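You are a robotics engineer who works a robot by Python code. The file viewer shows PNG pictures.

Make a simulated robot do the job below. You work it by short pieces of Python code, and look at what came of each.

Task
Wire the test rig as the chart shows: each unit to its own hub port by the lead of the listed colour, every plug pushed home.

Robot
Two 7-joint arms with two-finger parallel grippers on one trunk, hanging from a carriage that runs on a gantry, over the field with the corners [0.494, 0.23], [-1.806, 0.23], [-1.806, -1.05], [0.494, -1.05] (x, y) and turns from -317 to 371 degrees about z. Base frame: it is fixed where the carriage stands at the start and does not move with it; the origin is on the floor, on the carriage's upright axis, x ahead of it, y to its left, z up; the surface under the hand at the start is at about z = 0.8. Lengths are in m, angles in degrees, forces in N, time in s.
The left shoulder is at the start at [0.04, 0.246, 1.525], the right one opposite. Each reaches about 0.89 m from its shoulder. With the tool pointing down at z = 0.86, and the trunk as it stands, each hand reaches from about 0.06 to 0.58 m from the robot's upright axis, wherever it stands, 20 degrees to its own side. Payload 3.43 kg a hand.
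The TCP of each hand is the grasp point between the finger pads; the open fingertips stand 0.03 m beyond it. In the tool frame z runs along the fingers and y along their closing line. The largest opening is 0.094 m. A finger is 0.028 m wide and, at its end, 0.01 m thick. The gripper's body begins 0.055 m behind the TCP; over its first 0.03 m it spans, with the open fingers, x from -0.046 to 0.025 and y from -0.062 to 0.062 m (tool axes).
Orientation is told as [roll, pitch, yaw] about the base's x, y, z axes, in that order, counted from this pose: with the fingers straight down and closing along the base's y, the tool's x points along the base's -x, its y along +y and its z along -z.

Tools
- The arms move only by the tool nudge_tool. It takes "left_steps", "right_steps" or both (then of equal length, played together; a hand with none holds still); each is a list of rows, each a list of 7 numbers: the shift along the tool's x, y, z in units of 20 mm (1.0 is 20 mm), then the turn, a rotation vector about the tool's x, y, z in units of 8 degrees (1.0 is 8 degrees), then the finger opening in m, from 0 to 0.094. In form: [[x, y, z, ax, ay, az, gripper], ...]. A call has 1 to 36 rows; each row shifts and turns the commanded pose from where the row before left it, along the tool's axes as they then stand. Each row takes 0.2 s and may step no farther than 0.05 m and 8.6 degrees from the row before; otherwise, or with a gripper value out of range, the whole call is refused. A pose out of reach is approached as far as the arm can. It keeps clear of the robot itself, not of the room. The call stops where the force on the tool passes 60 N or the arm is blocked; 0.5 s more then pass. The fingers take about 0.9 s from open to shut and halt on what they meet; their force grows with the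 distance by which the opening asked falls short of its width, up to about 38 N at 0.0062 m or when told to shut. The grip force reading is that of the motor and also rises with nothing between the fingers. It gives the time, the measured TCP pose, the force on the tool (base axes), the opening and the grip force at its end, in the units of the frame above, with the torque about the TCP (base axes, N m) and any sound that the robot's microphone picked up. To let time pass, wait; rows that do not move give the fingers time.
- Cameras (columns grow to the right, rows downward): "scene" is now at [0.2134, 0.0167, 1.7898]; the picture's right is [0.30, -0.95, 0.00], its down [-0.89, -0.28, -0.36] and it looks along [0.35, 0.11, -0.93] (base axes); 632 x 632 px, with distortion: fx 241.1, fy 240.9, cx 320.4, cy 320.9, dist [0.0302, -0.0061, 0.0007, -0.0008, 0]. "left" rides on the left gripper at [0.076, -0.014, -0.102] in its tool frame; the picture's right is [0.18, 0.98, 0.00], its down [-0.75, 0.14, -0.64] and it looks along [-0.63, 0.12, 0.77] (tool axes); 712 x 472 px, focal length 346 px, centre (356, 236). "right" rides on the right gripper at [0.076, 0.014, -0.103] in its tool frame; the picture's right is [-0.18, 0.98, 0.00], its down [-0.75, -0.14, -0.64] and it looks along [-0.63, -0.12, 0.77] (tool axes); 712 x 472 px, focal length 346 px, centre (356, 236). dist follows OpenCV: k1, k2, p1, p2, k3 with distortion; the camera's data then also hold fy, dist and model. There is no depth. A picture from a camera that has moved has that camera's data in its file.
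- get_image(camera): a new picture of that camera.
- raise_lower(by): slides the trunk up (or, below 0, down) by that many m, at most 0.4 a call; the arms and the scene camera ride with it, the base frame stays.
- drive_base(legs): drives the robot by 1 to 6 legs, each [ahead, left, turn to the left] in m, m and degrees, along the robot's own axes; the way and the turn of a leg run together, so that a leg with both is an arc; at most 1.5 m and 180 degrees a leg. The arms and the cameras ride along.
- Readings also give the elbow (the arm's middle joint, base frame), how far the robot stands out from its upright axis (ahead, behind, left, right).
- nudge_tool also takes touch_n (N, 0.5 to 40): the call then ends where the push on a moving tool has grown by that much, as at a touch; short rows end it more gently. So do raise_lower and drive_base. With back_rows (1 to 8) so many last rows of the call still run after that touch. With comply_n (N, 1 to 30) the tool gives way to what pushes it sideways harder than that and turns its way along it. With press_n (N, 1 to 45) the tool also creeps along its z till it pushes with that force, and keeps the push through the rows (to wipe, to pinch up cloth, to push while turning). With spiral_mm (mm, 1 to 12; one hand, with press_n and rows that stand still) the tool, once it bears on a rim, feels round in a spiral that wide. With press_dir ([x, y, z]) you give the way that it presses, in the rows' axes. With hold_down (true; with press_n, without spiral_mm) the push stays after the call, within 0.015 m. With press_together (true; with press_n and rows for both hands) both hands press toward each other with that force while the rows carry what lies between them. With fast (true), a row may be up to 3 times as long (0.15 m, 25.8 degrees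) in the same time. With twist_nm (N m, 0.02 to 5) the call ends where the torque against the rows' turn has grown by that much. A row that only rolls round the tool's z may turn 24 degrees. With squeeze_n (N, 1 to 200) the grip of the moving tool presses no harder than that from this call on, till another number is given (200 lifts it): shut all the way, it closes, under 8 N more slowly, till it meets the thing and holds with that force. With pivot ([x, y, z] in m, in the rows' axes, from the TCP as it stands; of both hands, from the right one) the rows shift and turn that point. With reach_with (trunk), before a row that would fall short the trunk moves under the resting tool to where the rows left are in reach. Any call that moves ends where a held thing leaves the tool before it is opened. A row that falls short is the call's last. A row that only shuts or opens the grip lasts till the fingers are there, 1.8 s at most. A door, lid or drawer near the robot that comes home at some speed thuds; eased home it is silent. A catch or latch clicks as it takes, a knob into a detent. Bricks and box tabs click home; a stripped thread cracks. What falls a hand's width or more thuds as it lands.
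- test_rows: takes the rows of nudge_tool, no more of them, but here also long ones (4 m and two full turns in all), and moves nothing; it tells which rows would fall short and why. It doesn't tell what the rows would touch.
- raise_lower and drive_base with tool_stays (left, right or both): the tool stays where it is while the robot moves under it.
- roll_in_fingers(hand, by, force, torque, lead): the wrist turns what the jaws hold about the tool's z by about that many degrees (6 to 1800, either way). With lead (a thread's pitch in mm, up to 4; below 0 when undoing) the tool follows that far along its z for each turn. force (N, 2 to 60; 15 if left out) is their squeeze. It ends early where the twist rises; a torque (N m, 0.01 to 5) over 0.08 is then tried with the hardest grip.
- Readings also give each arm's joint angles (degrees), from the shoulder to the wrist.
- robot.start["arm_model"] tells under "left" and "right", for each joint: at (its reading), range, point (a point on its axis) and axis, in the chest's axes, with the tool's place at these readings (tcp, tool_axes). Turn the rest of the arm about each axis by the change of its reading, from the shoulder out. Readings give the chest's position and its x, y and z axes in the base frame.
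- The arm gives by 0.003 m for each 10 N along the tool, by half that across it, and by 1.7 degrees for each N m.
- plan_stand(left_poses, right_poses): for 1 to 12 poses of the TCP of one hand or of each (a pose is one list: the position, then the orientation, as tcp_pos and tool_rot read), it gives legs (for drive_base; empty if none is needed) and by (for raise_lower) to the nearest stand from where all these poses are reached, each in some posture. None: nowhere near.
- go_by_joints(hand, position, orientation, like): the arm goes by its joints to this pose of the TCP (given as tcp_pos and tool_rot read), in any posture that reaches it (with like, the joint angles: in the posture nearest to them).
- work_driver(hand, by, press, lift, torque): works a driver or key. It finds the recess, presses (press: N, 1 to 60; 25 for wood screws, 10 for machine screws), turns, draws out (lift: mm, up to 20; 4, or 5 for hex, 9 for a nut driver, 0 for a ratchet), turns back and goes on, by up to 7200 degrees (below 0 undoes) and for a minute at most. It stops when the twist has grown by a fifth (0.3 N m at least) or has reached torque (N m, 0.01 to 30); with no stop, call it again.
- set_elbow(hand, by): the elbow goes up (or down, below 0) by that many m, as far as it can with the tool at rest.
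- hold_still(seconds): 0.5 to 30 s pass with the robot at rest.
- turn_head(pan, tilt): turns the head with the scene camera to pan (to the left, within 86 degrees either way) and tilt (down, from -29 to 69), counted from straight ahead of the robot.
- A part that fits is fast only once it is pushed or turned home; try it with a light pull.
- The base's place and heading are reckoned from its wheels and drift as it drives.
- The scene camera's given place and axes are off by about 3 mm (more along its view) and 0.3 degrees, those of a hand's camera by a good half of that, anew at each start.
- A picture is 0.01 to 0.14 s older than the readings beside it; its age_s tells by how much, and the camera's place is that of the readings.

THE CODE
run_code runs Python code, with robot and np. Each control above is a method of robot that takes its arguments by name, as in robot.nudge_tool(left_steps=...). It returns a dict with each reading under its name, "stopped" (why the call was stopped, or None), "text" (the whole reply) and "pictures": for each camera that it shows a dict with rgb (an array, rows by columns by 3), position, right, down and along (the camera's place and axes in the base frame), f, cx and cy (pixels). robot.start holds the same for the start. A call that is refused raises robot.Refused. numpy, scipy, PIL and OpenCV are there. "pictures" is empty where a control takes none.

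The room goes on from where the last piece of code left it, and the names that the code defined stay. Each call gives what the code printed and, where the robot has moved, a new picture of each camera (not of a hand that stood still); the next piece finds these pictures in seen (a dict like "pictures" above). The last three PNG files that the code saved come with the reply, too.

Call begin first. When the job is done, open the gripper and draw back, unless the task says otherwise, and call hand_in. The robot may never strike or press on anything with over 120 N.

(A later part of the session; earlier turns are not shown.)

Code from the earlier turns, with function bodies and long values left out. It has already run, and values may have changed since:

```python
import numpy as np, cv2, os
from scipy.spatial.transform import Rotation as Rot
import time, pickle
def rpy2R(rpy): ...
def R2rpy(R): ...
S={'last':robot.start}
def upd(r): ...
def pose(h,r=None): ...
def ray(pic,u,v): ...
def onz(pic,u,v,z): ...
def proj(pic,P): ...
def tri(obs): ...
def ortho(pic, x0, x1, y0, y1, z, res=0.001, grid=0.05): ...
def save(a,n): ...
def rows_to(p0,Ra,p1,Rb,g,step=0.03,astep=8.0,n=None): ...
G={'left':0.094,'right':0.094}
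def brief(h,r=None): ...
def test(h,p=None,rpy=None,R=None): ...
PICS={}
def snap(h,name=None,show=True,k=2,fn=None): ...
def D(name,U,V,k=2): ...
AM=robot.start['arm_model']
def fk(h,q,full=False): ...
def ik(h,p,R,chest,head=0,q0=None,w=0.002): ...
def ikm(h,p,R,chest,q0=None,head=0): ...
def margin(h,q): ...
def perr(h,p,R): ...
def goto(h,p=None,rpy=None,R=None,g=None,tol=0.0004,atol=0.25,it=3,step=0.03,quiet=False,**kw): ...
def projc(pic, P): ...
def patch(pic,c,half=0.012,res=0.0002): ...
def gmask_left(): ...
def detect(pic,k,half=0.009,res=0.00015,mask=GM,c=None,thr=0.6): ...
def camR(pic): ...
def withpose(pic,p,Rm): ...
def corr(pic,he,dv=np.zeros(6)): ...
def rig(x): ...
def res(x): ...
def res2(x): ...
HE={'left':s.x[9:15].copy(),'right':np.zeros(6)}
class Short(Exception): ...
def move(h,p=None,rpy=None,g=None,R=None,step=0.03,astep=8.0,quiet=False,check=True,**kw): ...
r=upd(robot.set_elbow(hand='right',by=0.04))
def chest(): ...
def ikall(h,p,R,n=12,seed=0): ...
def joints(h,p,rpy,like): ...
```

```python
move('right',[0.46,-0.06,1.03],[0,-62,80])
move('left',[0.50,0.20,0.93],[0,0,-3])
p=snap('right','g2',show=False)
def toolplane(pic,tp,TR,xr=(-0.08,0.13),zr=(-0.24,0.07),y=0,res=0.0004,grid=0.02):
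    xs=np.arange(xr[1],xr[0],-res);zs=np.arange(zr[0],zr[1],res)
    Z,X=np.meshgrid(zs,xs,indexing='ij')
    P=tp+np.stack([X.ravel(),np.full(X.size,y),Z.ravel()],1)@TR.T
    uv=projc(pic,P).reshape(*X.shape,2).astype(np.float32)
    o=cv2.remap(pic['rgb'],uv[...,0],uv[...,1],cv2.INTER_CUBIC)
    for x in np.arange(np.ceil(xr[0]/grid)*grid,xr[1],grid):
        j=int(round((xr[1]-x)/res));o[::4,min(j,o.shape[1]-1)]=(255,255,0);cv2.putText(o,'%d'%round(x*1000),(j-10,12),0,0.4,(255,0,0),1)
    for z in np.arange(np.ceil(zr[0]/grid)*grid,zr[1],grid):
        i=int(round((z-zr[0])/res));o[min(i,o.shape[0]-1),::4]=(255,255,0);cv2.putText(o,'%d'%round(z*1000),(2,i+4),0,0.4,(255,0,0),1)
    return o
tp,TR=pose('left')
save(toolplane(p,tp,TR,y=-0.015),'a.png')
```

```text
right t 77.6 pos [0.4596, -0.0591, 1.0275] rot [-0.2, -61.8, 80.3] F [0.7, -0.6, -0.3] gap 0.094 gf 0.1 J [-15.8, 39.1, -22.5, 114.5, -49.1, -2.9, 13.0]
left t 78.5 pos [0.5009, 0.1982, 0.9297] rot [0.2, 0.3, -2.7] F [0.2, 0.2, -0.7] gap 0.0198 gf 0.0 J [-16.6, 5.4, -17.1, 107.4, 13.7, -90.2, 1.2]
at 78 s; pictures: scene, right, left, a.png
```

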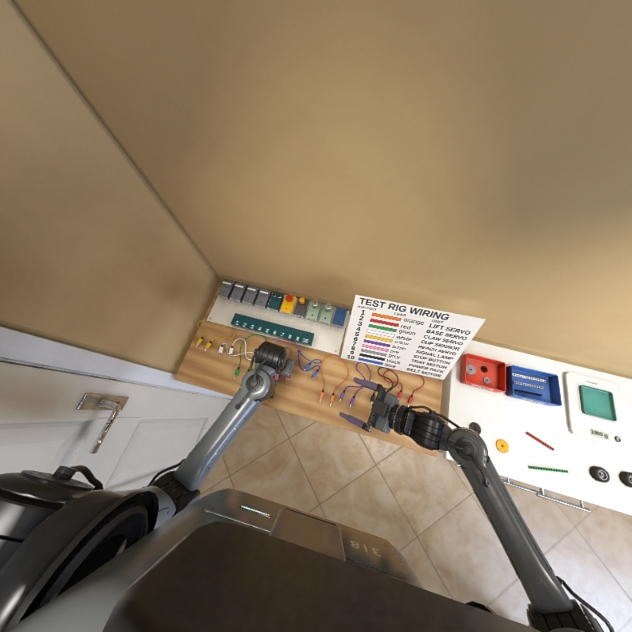

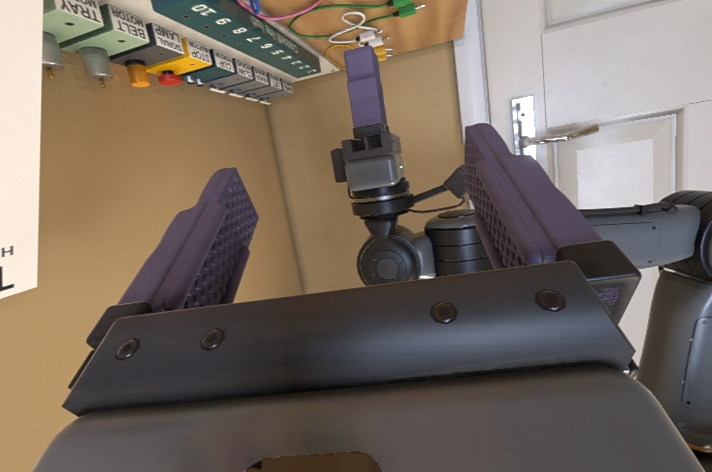

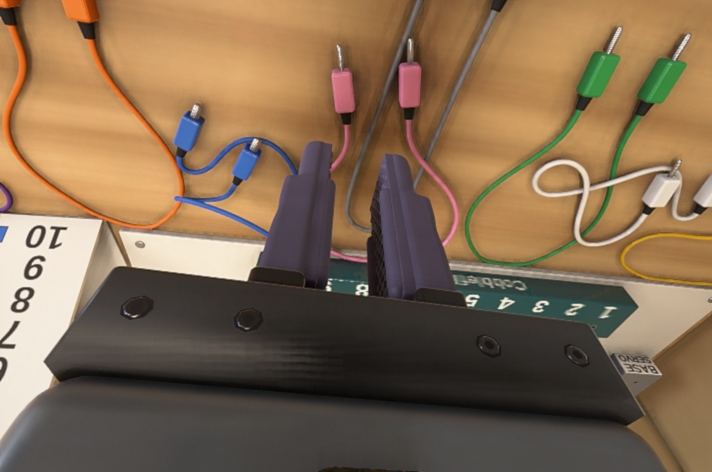

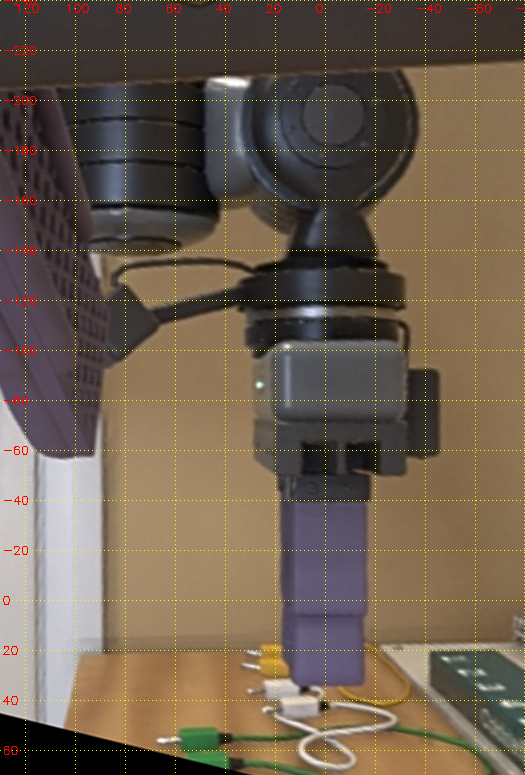

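```python
_snap=snap
def snap(h,name=None,show=False,k=2,fn=None):
    p=_snap(h,None,show,k,fn or ((name or 'a')+'.png'))
    if h!='scene': p=corr(p,HE[h]);p['hand']=h
    if name: PICS[name]=p
    return p
ZT=0.801
def ortho(pic,x0,x1,y0,y1,z,res=0.0005,grid=0.02):
    xs=np.arange(x1,x0,-res); ys=np.arange(y1,y0,-res)
    X,Y=np.meshgrid(xs,ys,indexing='ij')
    P=np.stack([X.ravel(),Y.ravel(),np.full(X.size,z)],1)
    uv=(projc(pic,P) if 'dist' not in pic else proj(pic,P)).reshape(*X.shape,2).astype(np.float32)
    uv[((P-pic['position'])@pic['along']<0.01).reshape(X.shape)]=-10
    o=cv2.remap(pic['rgb'],uv[...,0],uv[...,1],cv2.INTER_CUBIC)
    gx=np.arange(np.ceil(x0/grid)*grid,x1,grid);gy=np.arange(np.ceil(y0/grid)*grid,y1,grid)
    for x in gx:
        i=int(round((x1-x)/res)); cv2.putText(o,'%d'%round(x*1000),(2,i+4),0,0.38,(0,0,255),1)
        for y in gy: cv2.circle(o,(int(round((y1-y)/res)),i),1,(0,0,255),-1)
    for y in gy:
        j=int(round((y1-y)/res)); cv2.putText(o,'%d'%round(y*1000),(j-11,11),0,0.38,(0,0,255),1)
    return o
goto('left',[0.53,0.50,0.90],[0,-5,0],g=0.094,it=0)
p=snap('left','y0')
save(ortho(p,0.42,0.66,0.32,0.64,0.8075,0.0003),'a.png')
```

```text
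err mm [2.3 0.4 1.8] [ 0.3  0.2 -0.1] left t 81.1 pos [0.5277, 0.4996, 0.8982] rot [-0.3, -5.2, 0.1] F [-0.3, -0.3, 0.2] gap 0.0937 gf 0.1 J [-0.2, -4.0, 43.0, 88.7, -7.0, -82.3, -36.4]
at 81 s; pictures: scene, left, a.png
```

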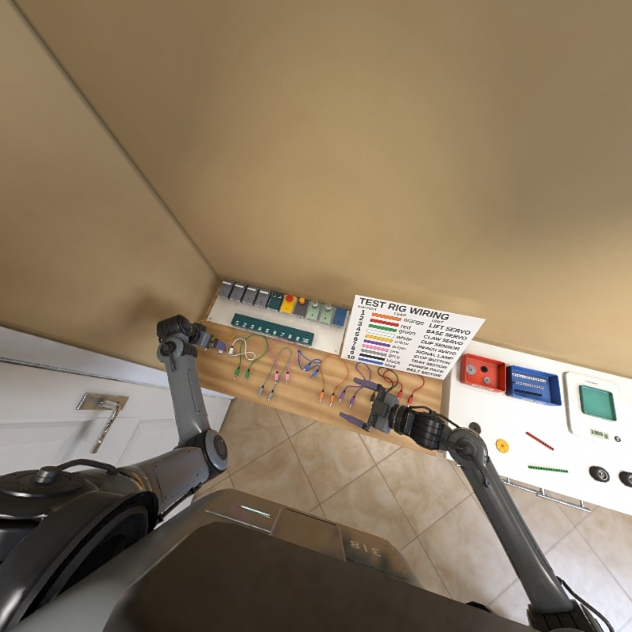

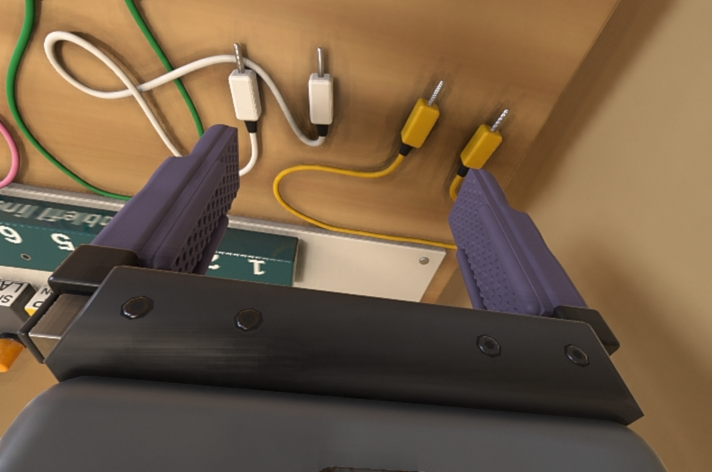

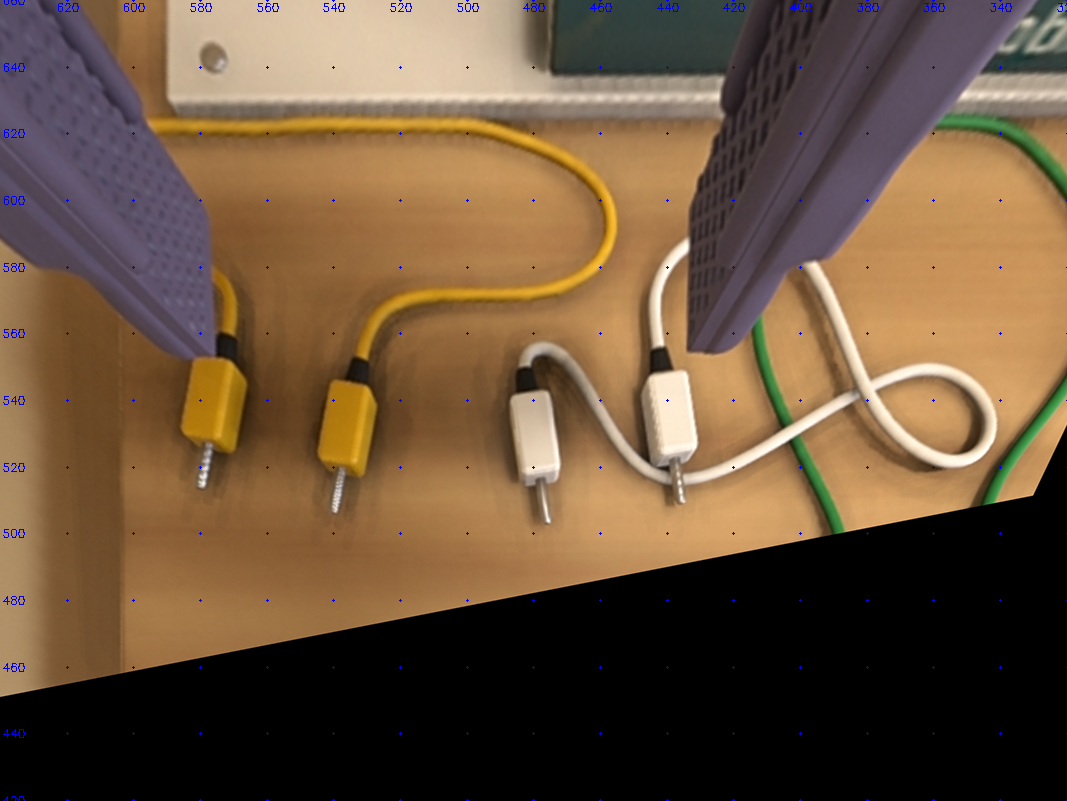

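```python
from scipy.optimize import minimize
from scipy.ndimage import map_coordinates
PL=dict(L=0.026,W=0.012,pin=0.014,r=0.0013)
def plugpts(L,W,r):
    pts=[]
    for sx in(-1,1):
        for sy in(-1,1):
            for sz in(-1,1):
                c=np.array([sx*(L/2-r),sy*(W/2-r),sz*(W/2-r)])
                for d in[(1,0,0),(0,1,0),(0,0,1),(.707,.707,0),(.707,0,.707),(0,.707,.707),(.577,.577,.577)]:
                    pts.append(c+r*np.array(d)*[sx,sy,sz])
    return np.array(pts)
def chroma(rgb):
    f=rgb.astype(np.float32)+4;s=f.sum(-1,keepdims=True);return f/s
def samp(m,uv): return map_coordinates(m,[uv[:,1]-0.5,uv[:,0]-0.5],order=1,mode='nearest')
REF={'yellow':(205,150,20),'green':(45,125,45),'white':(225,205,185),'pink':(235,125,140),'grey':(140,122,108),'blue':(45,90,170),'orange':(225,100,25),'purple':(115,55,150),'red':(190,40,30),'black':(35,30,27)}
def cmask(pic,col,ref=None,wood=(190,140,80)):
    rgb=pic['rgb']
    if col=='black':
        return np.clip((115-rgb[...,0].astype(np.float32))/70,0,1)
    rf=chroma(np.array(ref if ref is not None else REF[col]));w=chroma(np.array(wood))
    d=np.linalg.norm(chroma(rgb)-rf,axis=-1)/min(np.linalg.norm(w-rf),0.2)
    m=np.clip(1.15-d*1.15,0,1)
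    m*=np.clip((rgb.max(-1).astype(np.float32)-45)/30,0,1)
    return m.astype(np.float32)
def hullsamp(pic,c,Rp,L,W,n=72):
    uv=proj(pic,c+plugpts(L,W,PL['r'])@Rp.T).astype(np.float32)
    H=cv2.convexHull(uv)[:,0].astype(float);H2=np.vstack([H,H[:1]]);seg=np.diff(H2,axis=0);ln=np.linalg.norm(seg,axis=1);cs=np.r_[0,np.cumsum(ln)]
    t=(np.arange(n)+.5)/n*cs[-1];i=np.searchsorted(cs,t)-1
    P=H2[i]+seg[i]*((t-cs[i])/ln[i])[:,None];N=np.stack([seg[i,1],-seg[i,0]],1)/ln[i,None]
    N*=np.sign(((P-H.mean(0))*N).sum(1))[:,None]
    return P,N,H
def Rflat(yaw,pitch=0): # plug frame: x = pin direction, z = up
    return Rot.from_euler('ZY',[yaw,pitch],degrees=True).as_matrix()
def sscore(pic,m,c,Rp,L,W,ds=(0.7,1.6)):
    P,N,H=hullsamp(pic,c,Rp,L,W)
    return np.mean([np.mean(samp(m,P-d*N)-samp(m,P+d*N)) for d in ds])
def drawplug(pic,c,Rp,pin=None,k=5,half=55,L=None,W=None):
    L=L or PL['L'];W=W or PL['W'];pin=pin or PL['pin']
    u,v=proj(pic,c)[0];u0,v0=int(u-half),int(v-half)
    im=cv2.warpAffine(pic['rgb'],np.array([[k,0,-k*u0+(k-1)/2],[0,k,-k*v0+(k-1)/2]],float),(2*half*k,2*half*k),flags=cv2.INTER_CUBIC)
    P,N,H=hullsamp(pic,c,Rp,L,W,40)
    for q in (P-[u0,v0])*k-.5: cv2.circle(im,(int(round(q[0])),int(round(q[1]))),1,(0,255,255),-1)
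    for a in (L/2,L/2+pin,-L/2-0.008):
        q=(proj(pic,c+Rp[:,0]*a)[0]-[u0,v0])*k-.5;cv2.circle(im,(int(round(q[0])),int(round(q[1]))),2,(255,0,255),-1)
    return np.ascontiguousarray(im[::-1,::-1])
def findplug(pic,col,xy,yaw,rad=0.012,yr=30,free=False):
    m=cmask(pic,col);L,W=PL['L'],PL['W'];z=ZT+W/2
    dark=np.clip((95-pic['rgb'].max(-1).astype(np.float32))/45,0,1)
    ch=chroma(pic['rgb']);met=np.clip(1-(ch.max(-1)-ch.min(-1))/0.2,0,1)*(1-dark)
    ins=np.array([(a,b,W/2) for a in(-.010,-.005,0,.005,.010) for b in(-.004,0,.004)]+[(a,b,0) for a in(-.010,0,.010) for b in(-.004,.004)])
    out=np.array([(a,b,0) for a in(-.01,0,.01) for b in(-.012,.012)]+[(a,b,0) for a in(-.02,.02) for b in(-.006,.006)])
    boot=np.array([(-.018,0,0.001),(-.0195,0,0.001)]);pn=np.array([(.019,0,0),(.022,0,0)])
    g=np.arange(-rad,rad+1e-6,0.001);X,Y=np.meshgrid(g+xy[0],g+xy[1]);C=np.stack([X.ravel(),Y.ravel(),np.full(X.size,z)],1)
    best=[]
    for yw in np.arange(yaw-yr,yaw+yr+1,5):
        Rp=Rflat(yw);sc=0
        for pts,mm,w in((ins,m,1),(out,m,-0.8),(boot,dark,0.35),(pn,met,0.25)):
            sc=sc+w*samp(mm,proj(pic,(C[:,None]+(pts@Rp.T)[None]).reshape(-1,3))).reshape(len(C),-1).mean(1)
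        i=sc.argmax();best.append((sc[i],C[i,0],C[i,1],yw))
    best.sort(reverse=True);sol=[]
    for b in best[:3]:
        if free:
            f=lambda x:-sscore(pic,m,np.array([x[0]/1000,x[1]/1000,ZT+x[4]/2000]),Rflat(x[2]*4),x[3]/1000,x[4]/1000);x0=np.array([b[1]*1000,b[2]*1000,b[3]/4,26,12])
        else:
            f=lambda x:-sscore(pic,m,np.array([x[0]/1000,x[1]/1000,z]),Rflat(x[2]*4),L,W);x0=np.array([b[1]*1000,b[2]*1000,b[3]/4])
        s=minimize(f,x0,method='Nelder-Mead',options=dict(initial_simplex=np.vstack([x0,x0+np.eye(len(x0))*0.8]),xatol=0.02,fatol=1e-4));sol.append(s)
    s=min(sol,key=lambda s:s.fun);x=s.x
    if free: print('dims',x[3:])
    c=np.array([x[0]/1000,x[1]/1000,z]);yw=x[2]*4
    print(col,'at',np.round(c[:2],4),'yaw',round(yw,1),'score %.2f coarse %.2f'%(-s.fun,best[0][0]))
    return c,yw,-s.fun
ims=[]
t0=time.time()
for nm,col,xy,yw in [('y0','yellow',(0.532,0.536),170),('y0','yellow',(0.539,0.576),170),('y0','white',(0.53,0.48),190),('p1','green',(0.462,0.341),180),('p2','grey',(0.42,0.268),180),('p2','pink',(0.485,0.235),190)]:
    pic=PICS[nm] if nm=='y0' else corr(PICS[nm],HE['left'])
    findplug(pic,col,xy,yw,free=True)
    c,yw,sc_=findplug(pic,col,xy,yw);ims.append(drawplug(pic,c,Rflat(yw),k=4,half=50))
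print(time.time()-t0)
save(np.vstack([np.hstack(ims[:3]),np.hstack(ims[3:])]),'a.png')
```

```text
dims [23.60584597 12.00633423]
yellow at [0.5318 0.5349] yaw 168.9 score 0.43 coarse 1.47
yellow at [0.5308 0.5351] yaw 168.8 score 0.36 coarse 1.47
dims [22.62650043 11.57053951]
yellow at [0.5384 0.5753] yaw 169.9 score 0.44 coarse 1.42
yellow at [0.537  0.5753] yaw 169.6 score 0.33 coarse 1.42
dims [24.03090974 12.10517201]
white at [0.5285 0.4795] yaw 188.5 score 0.63 coarse 1.41
white at [0.5277 0.4794] yaw 188.1 score 0.52 coarse 1.41
dims [20.64675037 10.40095283]
green at [0.4645 0.3426] yaw 184.1 score 0.53 coarse 1.24
green at [0.4607 0.3435] yaw 182.2 score 0.23 coarse 1.24
dims [23.78124846 12.08311877]
grey at [0.4197 0.2724] yaw 171.4 score 0.70 coarse 1.39
grey at [0.4206 0.2723] yaw 172.2 score 0.53 coarse 1.39
dims [24.43851174 12.17026826]
pink at [0.4845 0.2319] yaw 193.4 score 0.43 coarse 1.19
pink at [0.4846 0.2319] yaw 192.9 score 0.40 coarse 1.19
4.254506826400757
at 81 s; pictures: a.png
```

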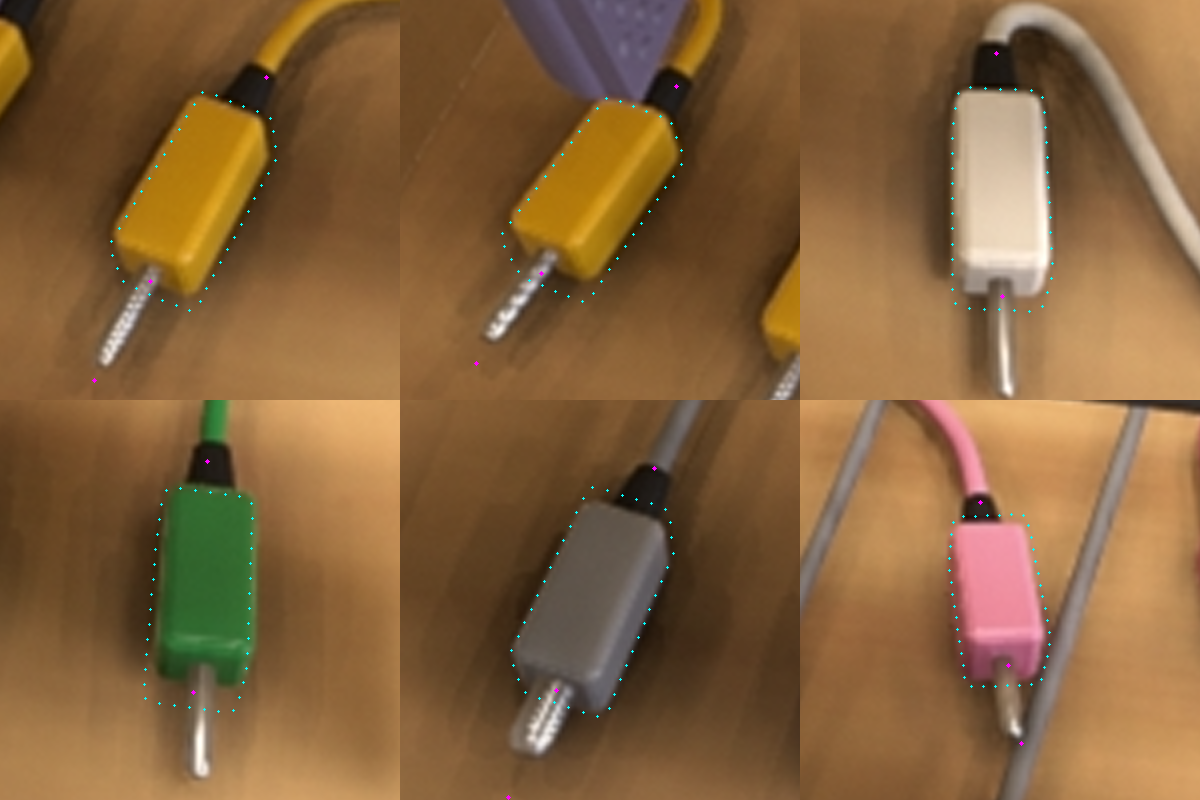

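```python
PL['L']=0.024
def cmask(pic,col,ref=None,wood=(190,140,80)):
    rgb=pic['rgb']
    if col=='black':
        return np.clip((115-rgb[...,0].astype(np.float32))/70,0,1)
    rf=chroma(np.array(ref if ref is not None else REF[col]));w=chroma(np.array(wood))
    ch=chroma(rgb);e=rf-w;D=np.linalg.norm(e);e=e/D
    t=(ch-w)@e/D;o=np.linalg.norm(ch-w-t[...,None]*D*e,axis=-1)
    m=np.clip((t-0.1)/0.75,0,1)*np.clip(1.6-o/0.05,0,1)
    if col not in('green','purple','blue','red'): m*=np.clip((rgb.max(-1).astype(np.float32)-45)/30,0,1)
    return m.astype(np.float32)
for nm,col,xy,yw in [('p1','green',(0.462,0.341),180),('y0','yellow',(0.539,0.576),170),('y0','yellow',(0.532,0.536),170)]:
    pic=PICS[nm] if nm=='y0' else corr(PICS[nm],HE['left'])
    c,yw,sc_=findplug(pic,col,xy,yw)
def grip(h,g,n=1,**kw):
    G[h]=g;return upd(robot.nudge_tool(**{h+'_steps':[[0,0,0,0,0,0,g]]*n},**kw))
def wrap(a): return (a+180)%360-180
ty=wrap(yw-180)
goto('left',[c[0],c[1],ZT+0.03+0.035],[0,0,ty],g=0.032,it=2)
p=snap('left','y1')
c,yw,_=findplug(p,'yellow',c,yw,rad=0.005,yr=10)
save(drawplug(p,c,Rflat(yw),k=4,half=70),'a.png')
```

```text
green at [0.4622 0.3427] yaw 182.5 score 0.35 coarse 1.41
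yellow at [0.5381 0.5752] yaw 170.4 score 0.43 coarse 1.49
yellow at [0.5318 0.535 ] yaw 168.5 score 0.47 coarse 1.53
err mm [ 0.3 -0.8  1.1] [ 0.  0. -0.] left t 83.2 pos [0.5315, 0.5358, 0.8649] rot [0.0, 0.0, -11.5] F [0.3, -0.1, -0.8] gap 0.0323 gf 0.0 J [2.7, 4.9, 40.4, 74.6, -10.9, -79.7, -41.7]
yellow at [0.5308 0.5355] yaw 169.0 score 0.41 coarse 1.47
at 83 s; pictures: scene, left, a.png
```

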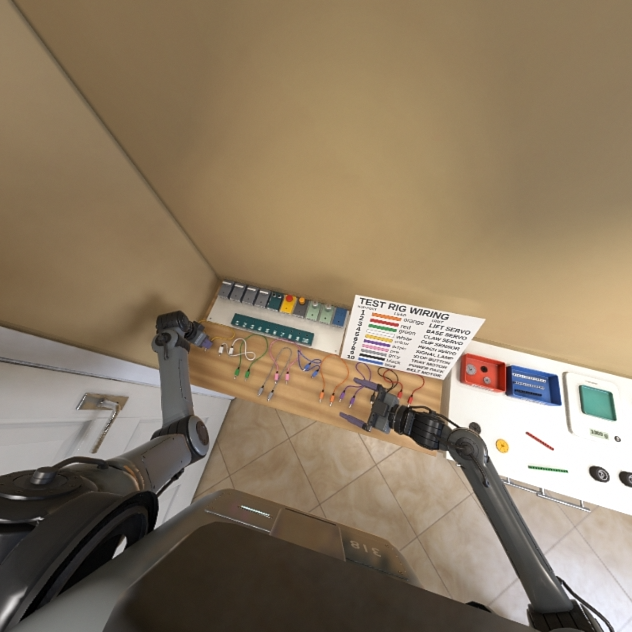

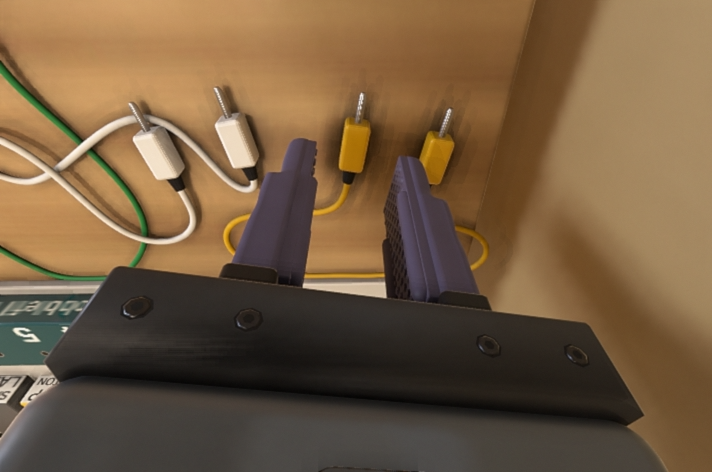

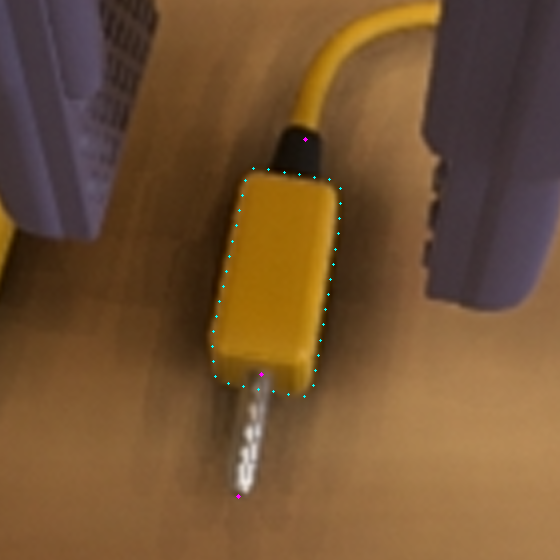

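```python
def shift(h,d,n=None,step=0.005,**kw):
    p0,Ra=pose(h);d=np.array(d,float)
    n=n or int(max(1,np.ceil(np.linalg.norm(d)/step)))
    rows=[[float(x) for x in Ra.T@d/n/0.02]+[0,0,0,G[h]]]*n
    return upd(robot.nudge_tool(**{h+'_steps':rows},**kw))
def force(h,t=0.6):
    r=upd(robot.hold_still(seconds=t));return np.array(r[h+'_wrist_force'])
goto('left',[c[0],c[1],0.838],[0,0,ty],it=1,step=0.015)
r=shift('left',[0,0,-0.012],step=0.0007,touch_n=3);print(r['text'])
print(force('left'));brief('left')
```

```text
err mm [-0.5  0.4  0. ] [-0.1  0.  -0. ] left t 84.8 pos [0.5313, 0.5351, 0.838] rot [0.1, 0.0, -11.5] F [-0.8, -1.1, -0.5] gap 0.0323 gf 0.2 J [3.4, 6.2, 39.2, 68.5, -10.1, -74.8, -41.5]
STOPPED: stopped in row 15 (left hand): the force on the tool changed by as much as was asked; the commanded pose now lies on the row's line, as far along as the tool got
time_s: 88.3
left_tcp_pos: [0.5308, 0.5365, 0.8298]
left_tool_rot: [0.0, 0.0, -11.5]
left_wrist_force: [0.5, 0.7, 0.5]
left_moment: [-0.02, -0.01, 0.0]
left_finger_gap: 0.0323
left_finger_force: 0.5
left_joint angles: [3.8, 6.8, 39.0, 66.4, -10.1, -73.3, -41.6]
left_elbow: [0.2644, 0.3257, 1.1547]
right_tcp_pos: [0.46, -0.059, 1.0276]
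right_tool_rot: [-0.1, -61.8, 80.3]
right_wrist_force: [0.2, -0.2, -0.6]
right_moment: [-0.02, -0.02, 0.04]
right_finger_gap: 0.094
right_finger_force: 0.1
right_joint angles: [-15.7, 39.1, -22.5, 114.5, -49.1, -2.9, 13.1]
right_elbow: [0.1792, -0.4314, 1.2136]
left joints allow a turn about the tool's z of: [280.0, -360.0]
trunk travel left (down, up): [-0.637, 0.144]
robot x, y, heading: [0.179, 0.0197, 0.2]
stands out: [0.403, 0.094, 0.567, 0.533]
chest position: [0.1828, 0.0204, 1.4842]
chest axes: [[1.0, 0.0049, 0.0], [-0.0049, 1.0, 0.0], [0.0, 0.0, 1.0]]
head pan, tilt: [15.1, 68.8]
stops so far: 1
stopped in row 15 (left hand): the force on the tool changed by as much as was asked; the commanded pose now lies on the row's line, as far along as the tool got
[ 0.9 -0.5  0.2]
left t 88.9 pos [0.5308, 0.5365, 0.8298] rot [0.0, 0.0, -11.5] F [0.9, -0.5, 0.2] gap 0.0323 gf 0.1 J [3.8, 6.8, 39.0, 66.4, -10.0, -73.3, -41.6]
at 89 s; pictures: scene, left
```

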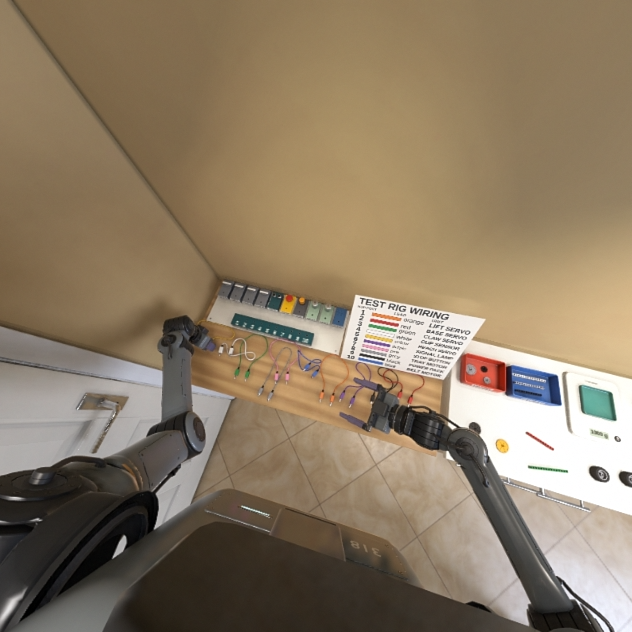

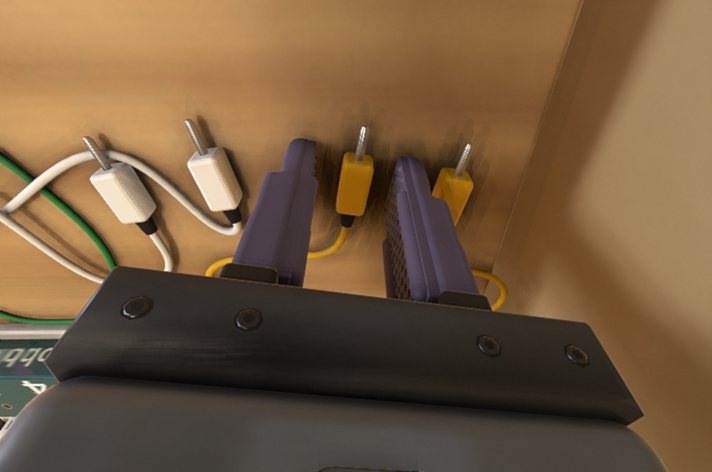

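```python
ZT=0.800
shift('left',[0,0,0.002]);grip('left',0.0,squeeze_n=15);brief('left')
p=snap('left','y2')
shift('left',[0,0,0.02],step=0.01)
move('left',[0.49,0.51,0.855],[0,0,-50],step=0.015,astep=6)
goto('left',[0.45,0.495,0.85],[0,0,-95],step=0.015,it=1)
goto('left',[0.45,0.495,0.8325],[0,0,-95],step=0.006,it=0)
grip('left',0.03);brief('left')
move('left',[0.45,0.495,0.88],step=0.015)
p=snap('left','y3')
c,yw,_=findplug(p,'yellow',(0.45,0.495),85)
```

```text
left t 91.1 pos [0.5312, 0.5343, 0.8307] rot [0.0, 0.1, -11.6] F [-0.1, 0.4, -1.0] gap 0.011 gf 16.3 J [3.6, 6.6, 38.9, 67.0, -10.1, -73.7, -41.5]
left t 93.8 pos [0.4903, 0.5086, 0.8528] rot [-0.1, -0.4, -50.3] F [0.2, 0.0, 0.6] gap 0.0109 gf 16.1 J [-4.9, 4.6, 40.9, 79.3, -32.3, -76.7, -59.7]
err mm [-0.4  0.5 -0.6] [-0.1 -0.4  0.1] left t 96.1 pos [0.4504, 0.4945, 0.8506] rot [-0.4, 0.1, -95.1] F [0.2, 0.2, -0.3] gap 0.0109 gf 16.1 J [-12.8, 9.8, 35.8, 82.4, -51.7, -70.7, -79.5]
err mm [ 0.8 -0.5  1. ] [0.1 0.2 0.2] left t 97.2 pos [0.4492, 0.4955, 0.8315] rot [0.2, -0.1, -95.2] F [0.7, 0.3, 0.0] gap 0.0109 gf 15.8 J [-13.4, 11.7, 32.9, 78.9, -47.8, -66.4, -80.9]
left t 98.0 pos [0.4492, 0.4954, 0.8315] rot [0.2, -0.1, -95.2] F [0.0, 0.4, 0.1] gap 0.0301 gf 0.1 J [-13.4, 11.7, 32.9, 78.9, -47.7, -66.4, -80.9]
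left t 99.5 pos [0.4482, 0.4948, 0.8794] rot [0.3, -0.2, -95.1] F [0.2, 0.3, 0.0] gap 0.0301 gf 0.1 J [-10.8, 5.1, 43.6, 87.7, -60.0, -76.8, -78.8]
yellow at [0.452  0.5072] yaw 104.7 score 0.43 coarse 1.25
at 99 s; pictures: scene, left
```

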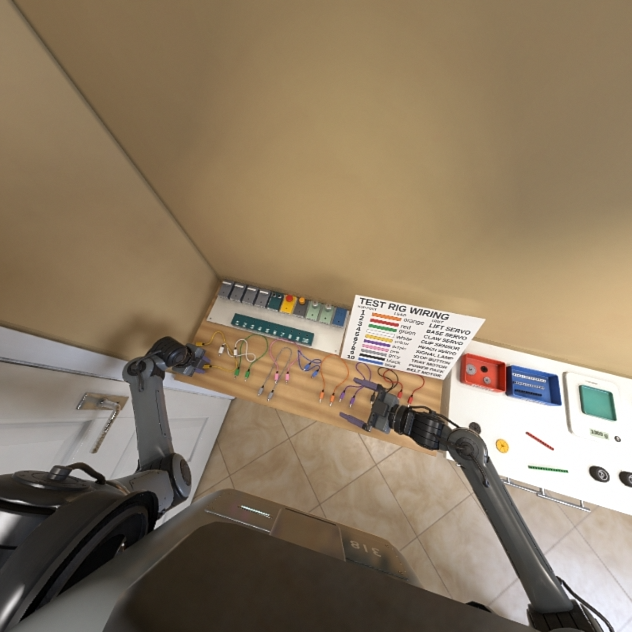

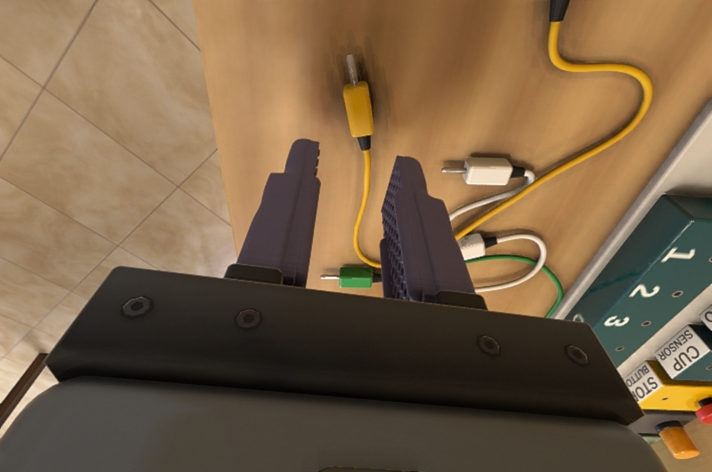

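```python
BETA=32.
def pickpose(c,yw,a=0.0175,hz=0.0007,beta=BETA):
    R=rpy2R([0,90-beta,wrap(yw-180)]);d=Rflat(yw)[:,0]
    A=np.array([c[0],c[1],ZT+hz])+d*(PL['L']/2-a)
    return A-R@np.array([-0.014,0,0.030]),R
pp,PR=pickpose(c,yw)
print(pp,R2rpy(PR))
print(test('left',pp+[0,0,0.05],R=PR))
goto('left',pp+[0,0,0.05],R=PR,it=1)
print(test('left',pp,R=PR))
p=snap('left','y4');c,yw,_=findplug(p,'yellow',c,yw)
save(drawplug(p,c,Rflat(yw),k=4,half=60),'a.png')
```

```text
[0.45791893 0.48448662 0.82847025] [  0.          58.         -75.33903605]
every row is in reach
err mm [-0.5 -0.1 -0.1] [-0.1 -0.2 -0.2] left t 102.0 pos [0.4584, 0.4846, 0.8786] rot [-0.3, 58.1, -75.4] F [-0.1, -0.8, -0.5] gap 0.0301 gf 0.0 J [3.9, 40.2, -50.2, 78.8, 0.6, -101.6, -33.8]
every row is in reach
yellow at [0.452  0.5057] yaw 105.4 score 0.41 coarse 1.43
at 102 s; pictures: scene, left, a.png
```

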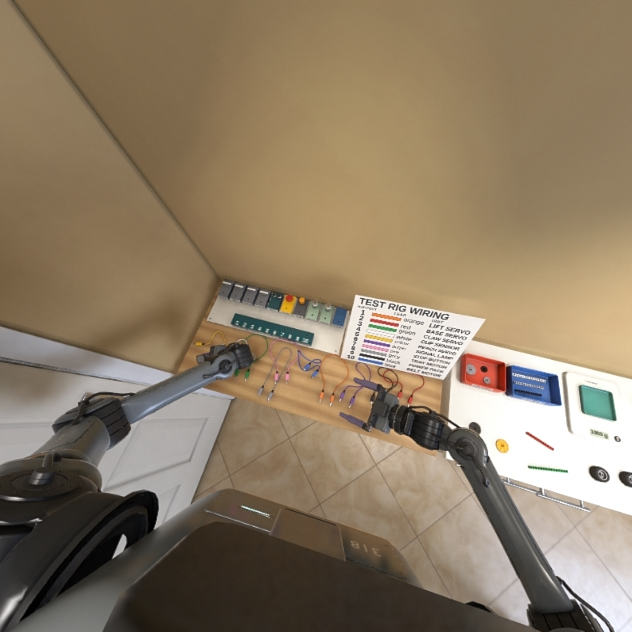

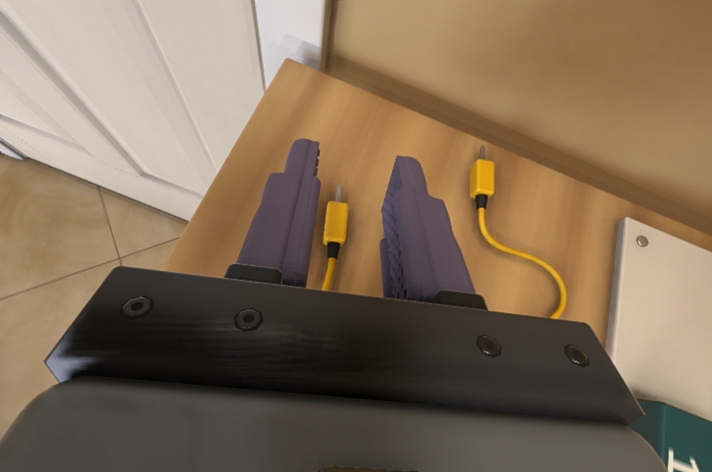

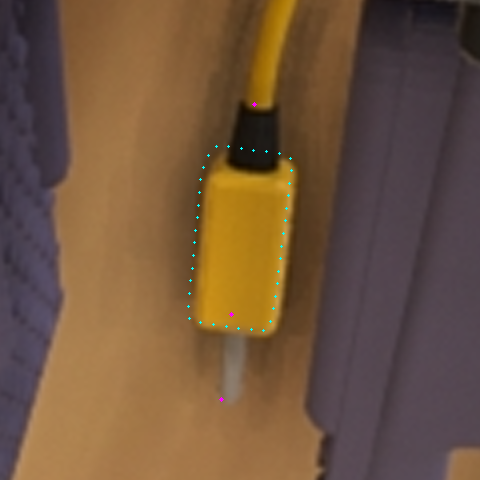

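```python
c=c+Rflat(yw)[:,0]*0.0008
pp,PR=pickpose(c,yw)
goto('left',pp+[0,0,0.006],R=PR,it=2,step=0.015)
p=snap('left','y5');c2,yw2,_=findplug(p,'yellow',c,yw,rad=0.005,yr=10)
a=drawplug(p,c2,Rflat(yw2),k=4,half=60)
r=shift('left',[0,0,-0.010],step=0.0007,touch_n=3);brief('left');print('expected touch z',pp[2]-0.0007)
shift('left',[0,0,0.0012]);brief('left')
p=snap('left','y6');c3,yw3,_=findplug(p,'yellow',c,yw,rad=0.005,yr=10)
save(np.hstack([a,drawplug(p,c3,Rflat(yw3),k=4,half=60)]),'a.png')
```

```text
err mm [-0.8  1.5  0.8] [-0.5  0.2 -0. ] left t 104.3 pos [0.4589, 0.4823, 0.8337] rot [0.6, 58.4, -74.1] F [-0.3, 0.1, -0.5] gap 0.0301 gf 0.1 J [7.6, 34.6, -54.3, 66.2, 0.7, -95.5, -31.2]
yellow at [0.4524 0.5063] yaw 104.5 score 0.40 coarse 1.39
STOPPED: stopped in row 14 (left hand): the force on the tool changed by as much as was asked; the commanded pose now lies on the row's line, as far along as the tool got
left t 107.5 pos [0.4576, 0.4814, 0.8278] rot [0.2, 58.2, -74.4] F [0.4, 0.0, 0.1] gap 0.0302 gf 0.3 J [8.0, 33.8, -54.6, 64.5, 0.6, -94.6, -31.0]
expected touch z 0.8277702512731862
left t 108.0 pos [0.459, 0.4824, 0.8297] rot [0.3, 58.2, -74.3] F [0.8, 1.0, 1.2] gap 0.0301 gf 0.0 J [7.9, 34.0, -54.5, 64.8, 0.6, -94.8, -31.1]
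yellow at [0.4519 0.5061] yaw 103.2 score 0.41 coarse 1.38
at 108 s; pictures: scene, left, a.png
```

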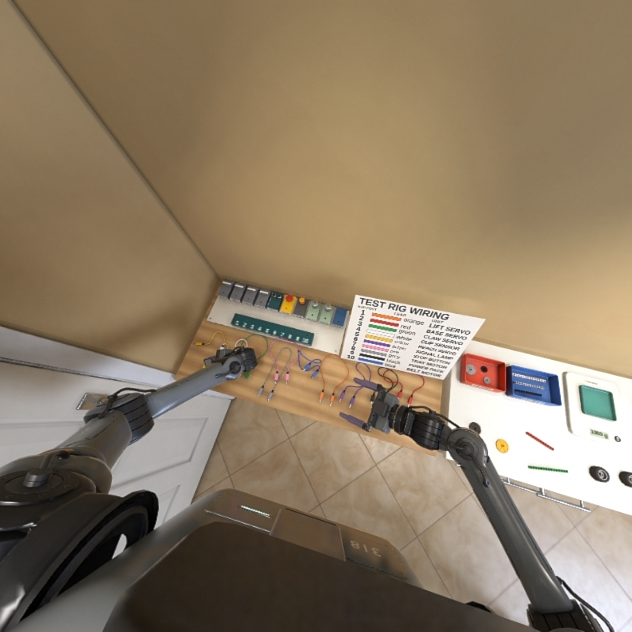

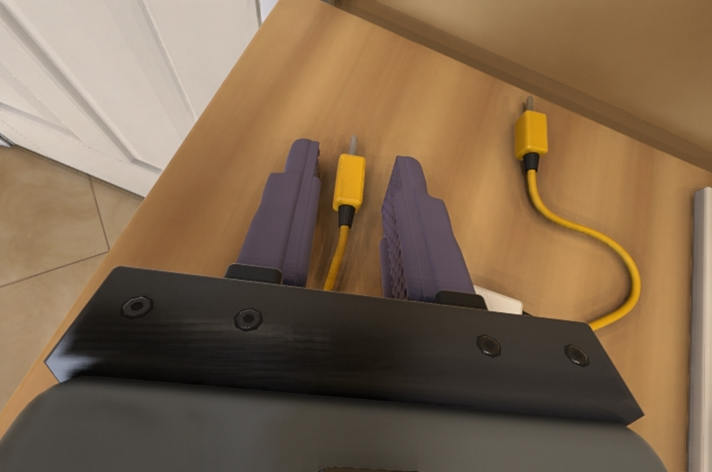

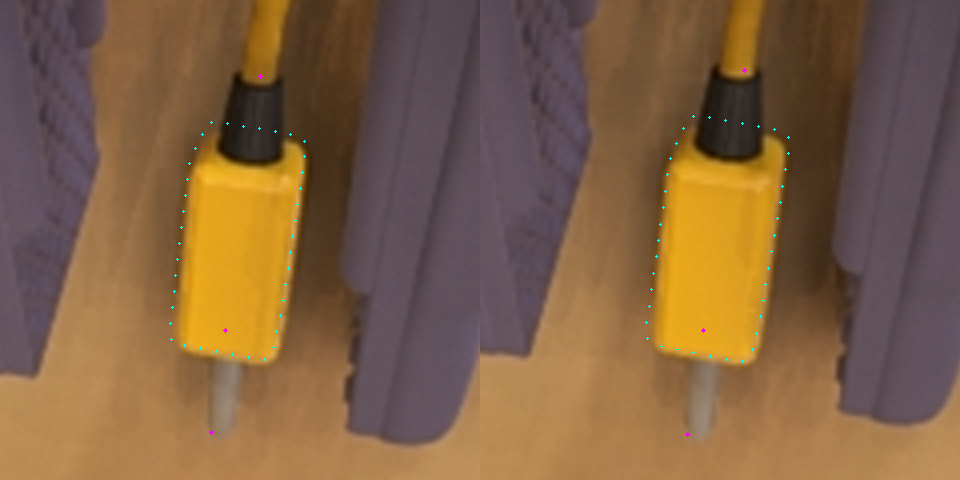

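```python
shift('left',[0,0.001,-0.0006])
grip('left',0.0,squeeze_n=200);brief('left')
p1=snap('left','y7')
shift('left',[0,0,0.04],step=0.01);brief('left')
p2=snap('left','y8')
def crop(pic,u,v,half=60,k=4):
    u0,v0=int(u-half),int(v-half)
    return np.ascontiguousarray(cv2.warpAffine(pic['rgb'],np.array([[k,0,-k*u0+(k-1)/2],[0,k,-k*v0+(k-1)/2]],float),(2*half*k,2*half*k),flags=cv2.INTER_CUBIC)[::-1,::-1])
save(np.hstack([crop(p1,352,180),crop(p2,352,180)]),'a.png')
```

```text
left t 109.3 pos [0.459, 0.4836, 0.8288] rot [0.3, 58.2, -74.3] F [-0.2, 1.2, 0.5] gap 0.0104 gf 38.7 J [7.8, 34.1, -54.4, 64.8, 0.6, -94.6, -31.1]
left t 110.5 pos [0.4593, 0.4802, 0.8699] rot [0.2, 58.3, -74.4] F [-0.1, -0.2, 1.3] gap 0.0104 gf 38.5 J [4.8, 38.7, -50.9, 76.3, 0.0, -101.0, -32.5]
at 111 s; pictures: scene, left, a.png
```

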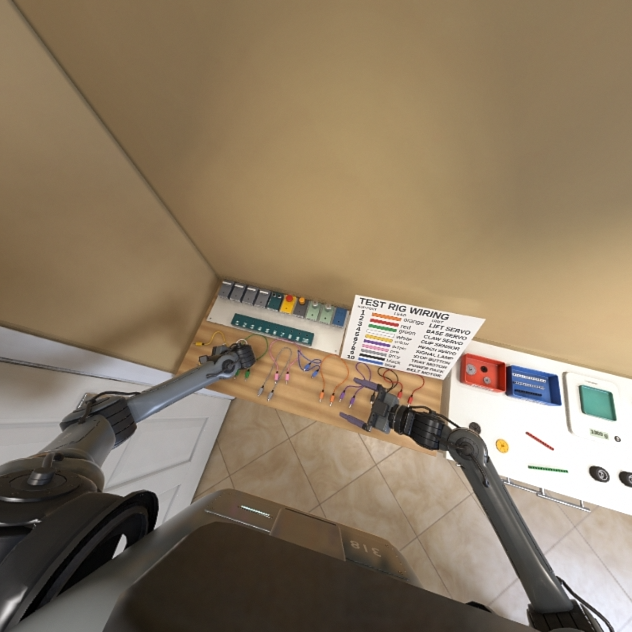

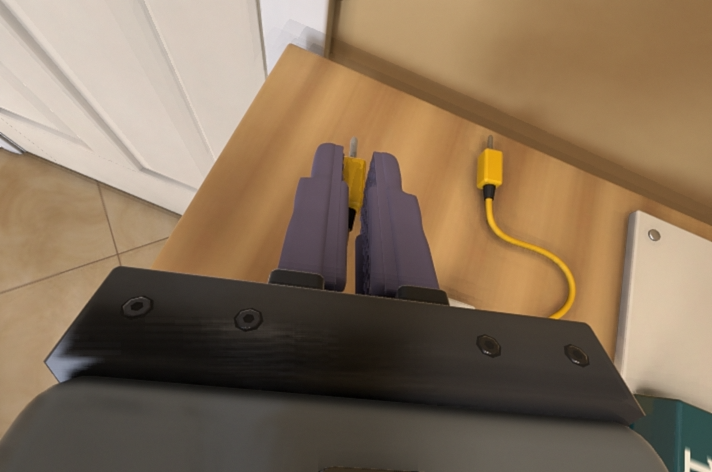

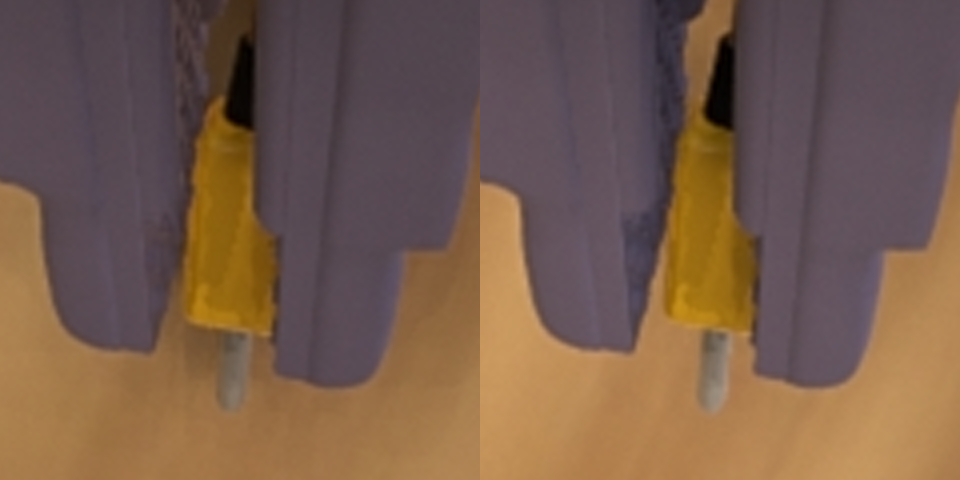

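```python
GP=[(np.array([0.08,0,-0.11]),0.028),(np.array([0,0,-0.19]),0.05),(np.array([-0.046,0,-0.057]),0.003),(np.array([-0.046,0,-0.092]),0.003)]+[(np.array([x,y,z]),0.003) for x in(-0.03,0.026) for y in(-0.062,0.062) for z in(-0.052,-0.1)]
def clearance(p,R):
    out={}
    for q,rad in GP:
        P=p+R@q
        d={'left':0.635-P[1],'rear':0.835-P[0],'table':P[2]-0.8}
        if P[0]>0.635-rad and P[1]>0.02: d['rig']=P[2]-(0.874 if P[0]>0.78-rad else 0.835)
        n=np.array([-0.79,0,0.613])
        d['chart']=max((P-[0.625,0,0.8])@n,P[1]-0.022,P[2]-1.045,-0.385-P[1])
        for k,v in d.items(): out[k]=min(out.get(k,9),v-rad)
    return out
def path_rows(h,pt,way,step=0.02,astep=7.5,g=None):
    # way: list of (position of tool point pt, R)
    p0,Ra=pose(h);rows=[];cl={};g=G[h] if g is None else g
    pc,Rc=p0,Ra
    for P1,Rb in way:
        P0=pc+Rc@pt;P1=np.array(P1,float);rv=Rot.from_matrix(Rc.T@Rb).as_rotvec();Rs=Rc
        n=int(max(1,np.ceil(np.linalg.norm(P1-P0)/step),np.ceil(np.degrees(np.linalg.norm(rv))/astep)))
        for i in range(1,n+1):
            Rn=Rs@Rot.from_rotvec(rv*i/n).as_matrix();pn=P0+(P1-P0)*i/n-Rn@pt
            rows.append([float(x) for x in Rc.T@(pn-pc)/0.02]+[float(x) for x in np.degrees(rv/n)/8]+[float(g)])
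            pc,Rc=pn,Rn
            for k,v in clearance(pn,Rn).items(): cl[k]=min(cl.get(k,9),v)
    return rows,cl
def movep(h,pt,way,step=0.02,astep=7.5,dry=False,minc=0.003,quiet=False,**kw):
    rows,cl=path_rows(h,np.array(pt,float),way,step,astep)
    if min(cl.values())<minc or dry: print('clear',{k:round(v,3) for k,v in cl.items()})
    if min(cl.values())<minc and not dry: raise Short('clearance')
    for i in range(0,len(rows),36):
        t=robot.test_rows(**{h+'_steps':rows[i:i+36]})['text']
        if dry: print(len(rows),t);return
        if 'every row is in reach' not in t: raise Short(t)
        r=upd(robot.nudge_tool(**{h+'_steps':rows[i:i+36]},**kw))
        if r['stopped']: break
    if not quiet: brief(h)
    return r
# pin tip in the tool frame, from the picture at the grasp
tp,TR=p1['tcp'];o,d=ray(p1,354,137.5);T=o+d*(0.806-o[2])/d[2];TIP=TR.T@(T-tp);print('tip in tool',TIP)
gam=90-R2rpy(TR)[1];print(gam)
RI=rpy2R([0,-gam,0])
way=[([0.47,0.46,0.89],rpy2R([0,25,-45])),([0.52,0.30,0.90],RI)]
movep('left',TIP,way,dry=True)
movep('left',TIP,way)
pr=snap('right','y9r');pl=snap('left','y9')
tp,TR=pose('left')
save(toolplane(pr,tp,TR,xr=(-0.06,0.06),zr=(-0.06,0.08),y=-0.003,res=0.0002,grid=0.01),'a.png')
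```

```text
tip in tool [ 0.00611147 -0.00138583  0.05311764]
31.799999999999983
clear {'left': np.float64(0.146), 'rear': np.float64(0.237), 'table': np.float64(0.076), 'chart': np.float64(0.227)}
16 every row is in reach
left t 115.3 pos [0.4956, 0.3046, 0.9457] rot [-0.1, -31.6, -0.4] F [0.2, 0.3, -0.5] gap 0.0104 gf 38.0 J [-35.8, -1.9, 10.0, 117.5, -13.7, -49.5, 4.3]
at 116 s; pictures: scene, left, a.png
```

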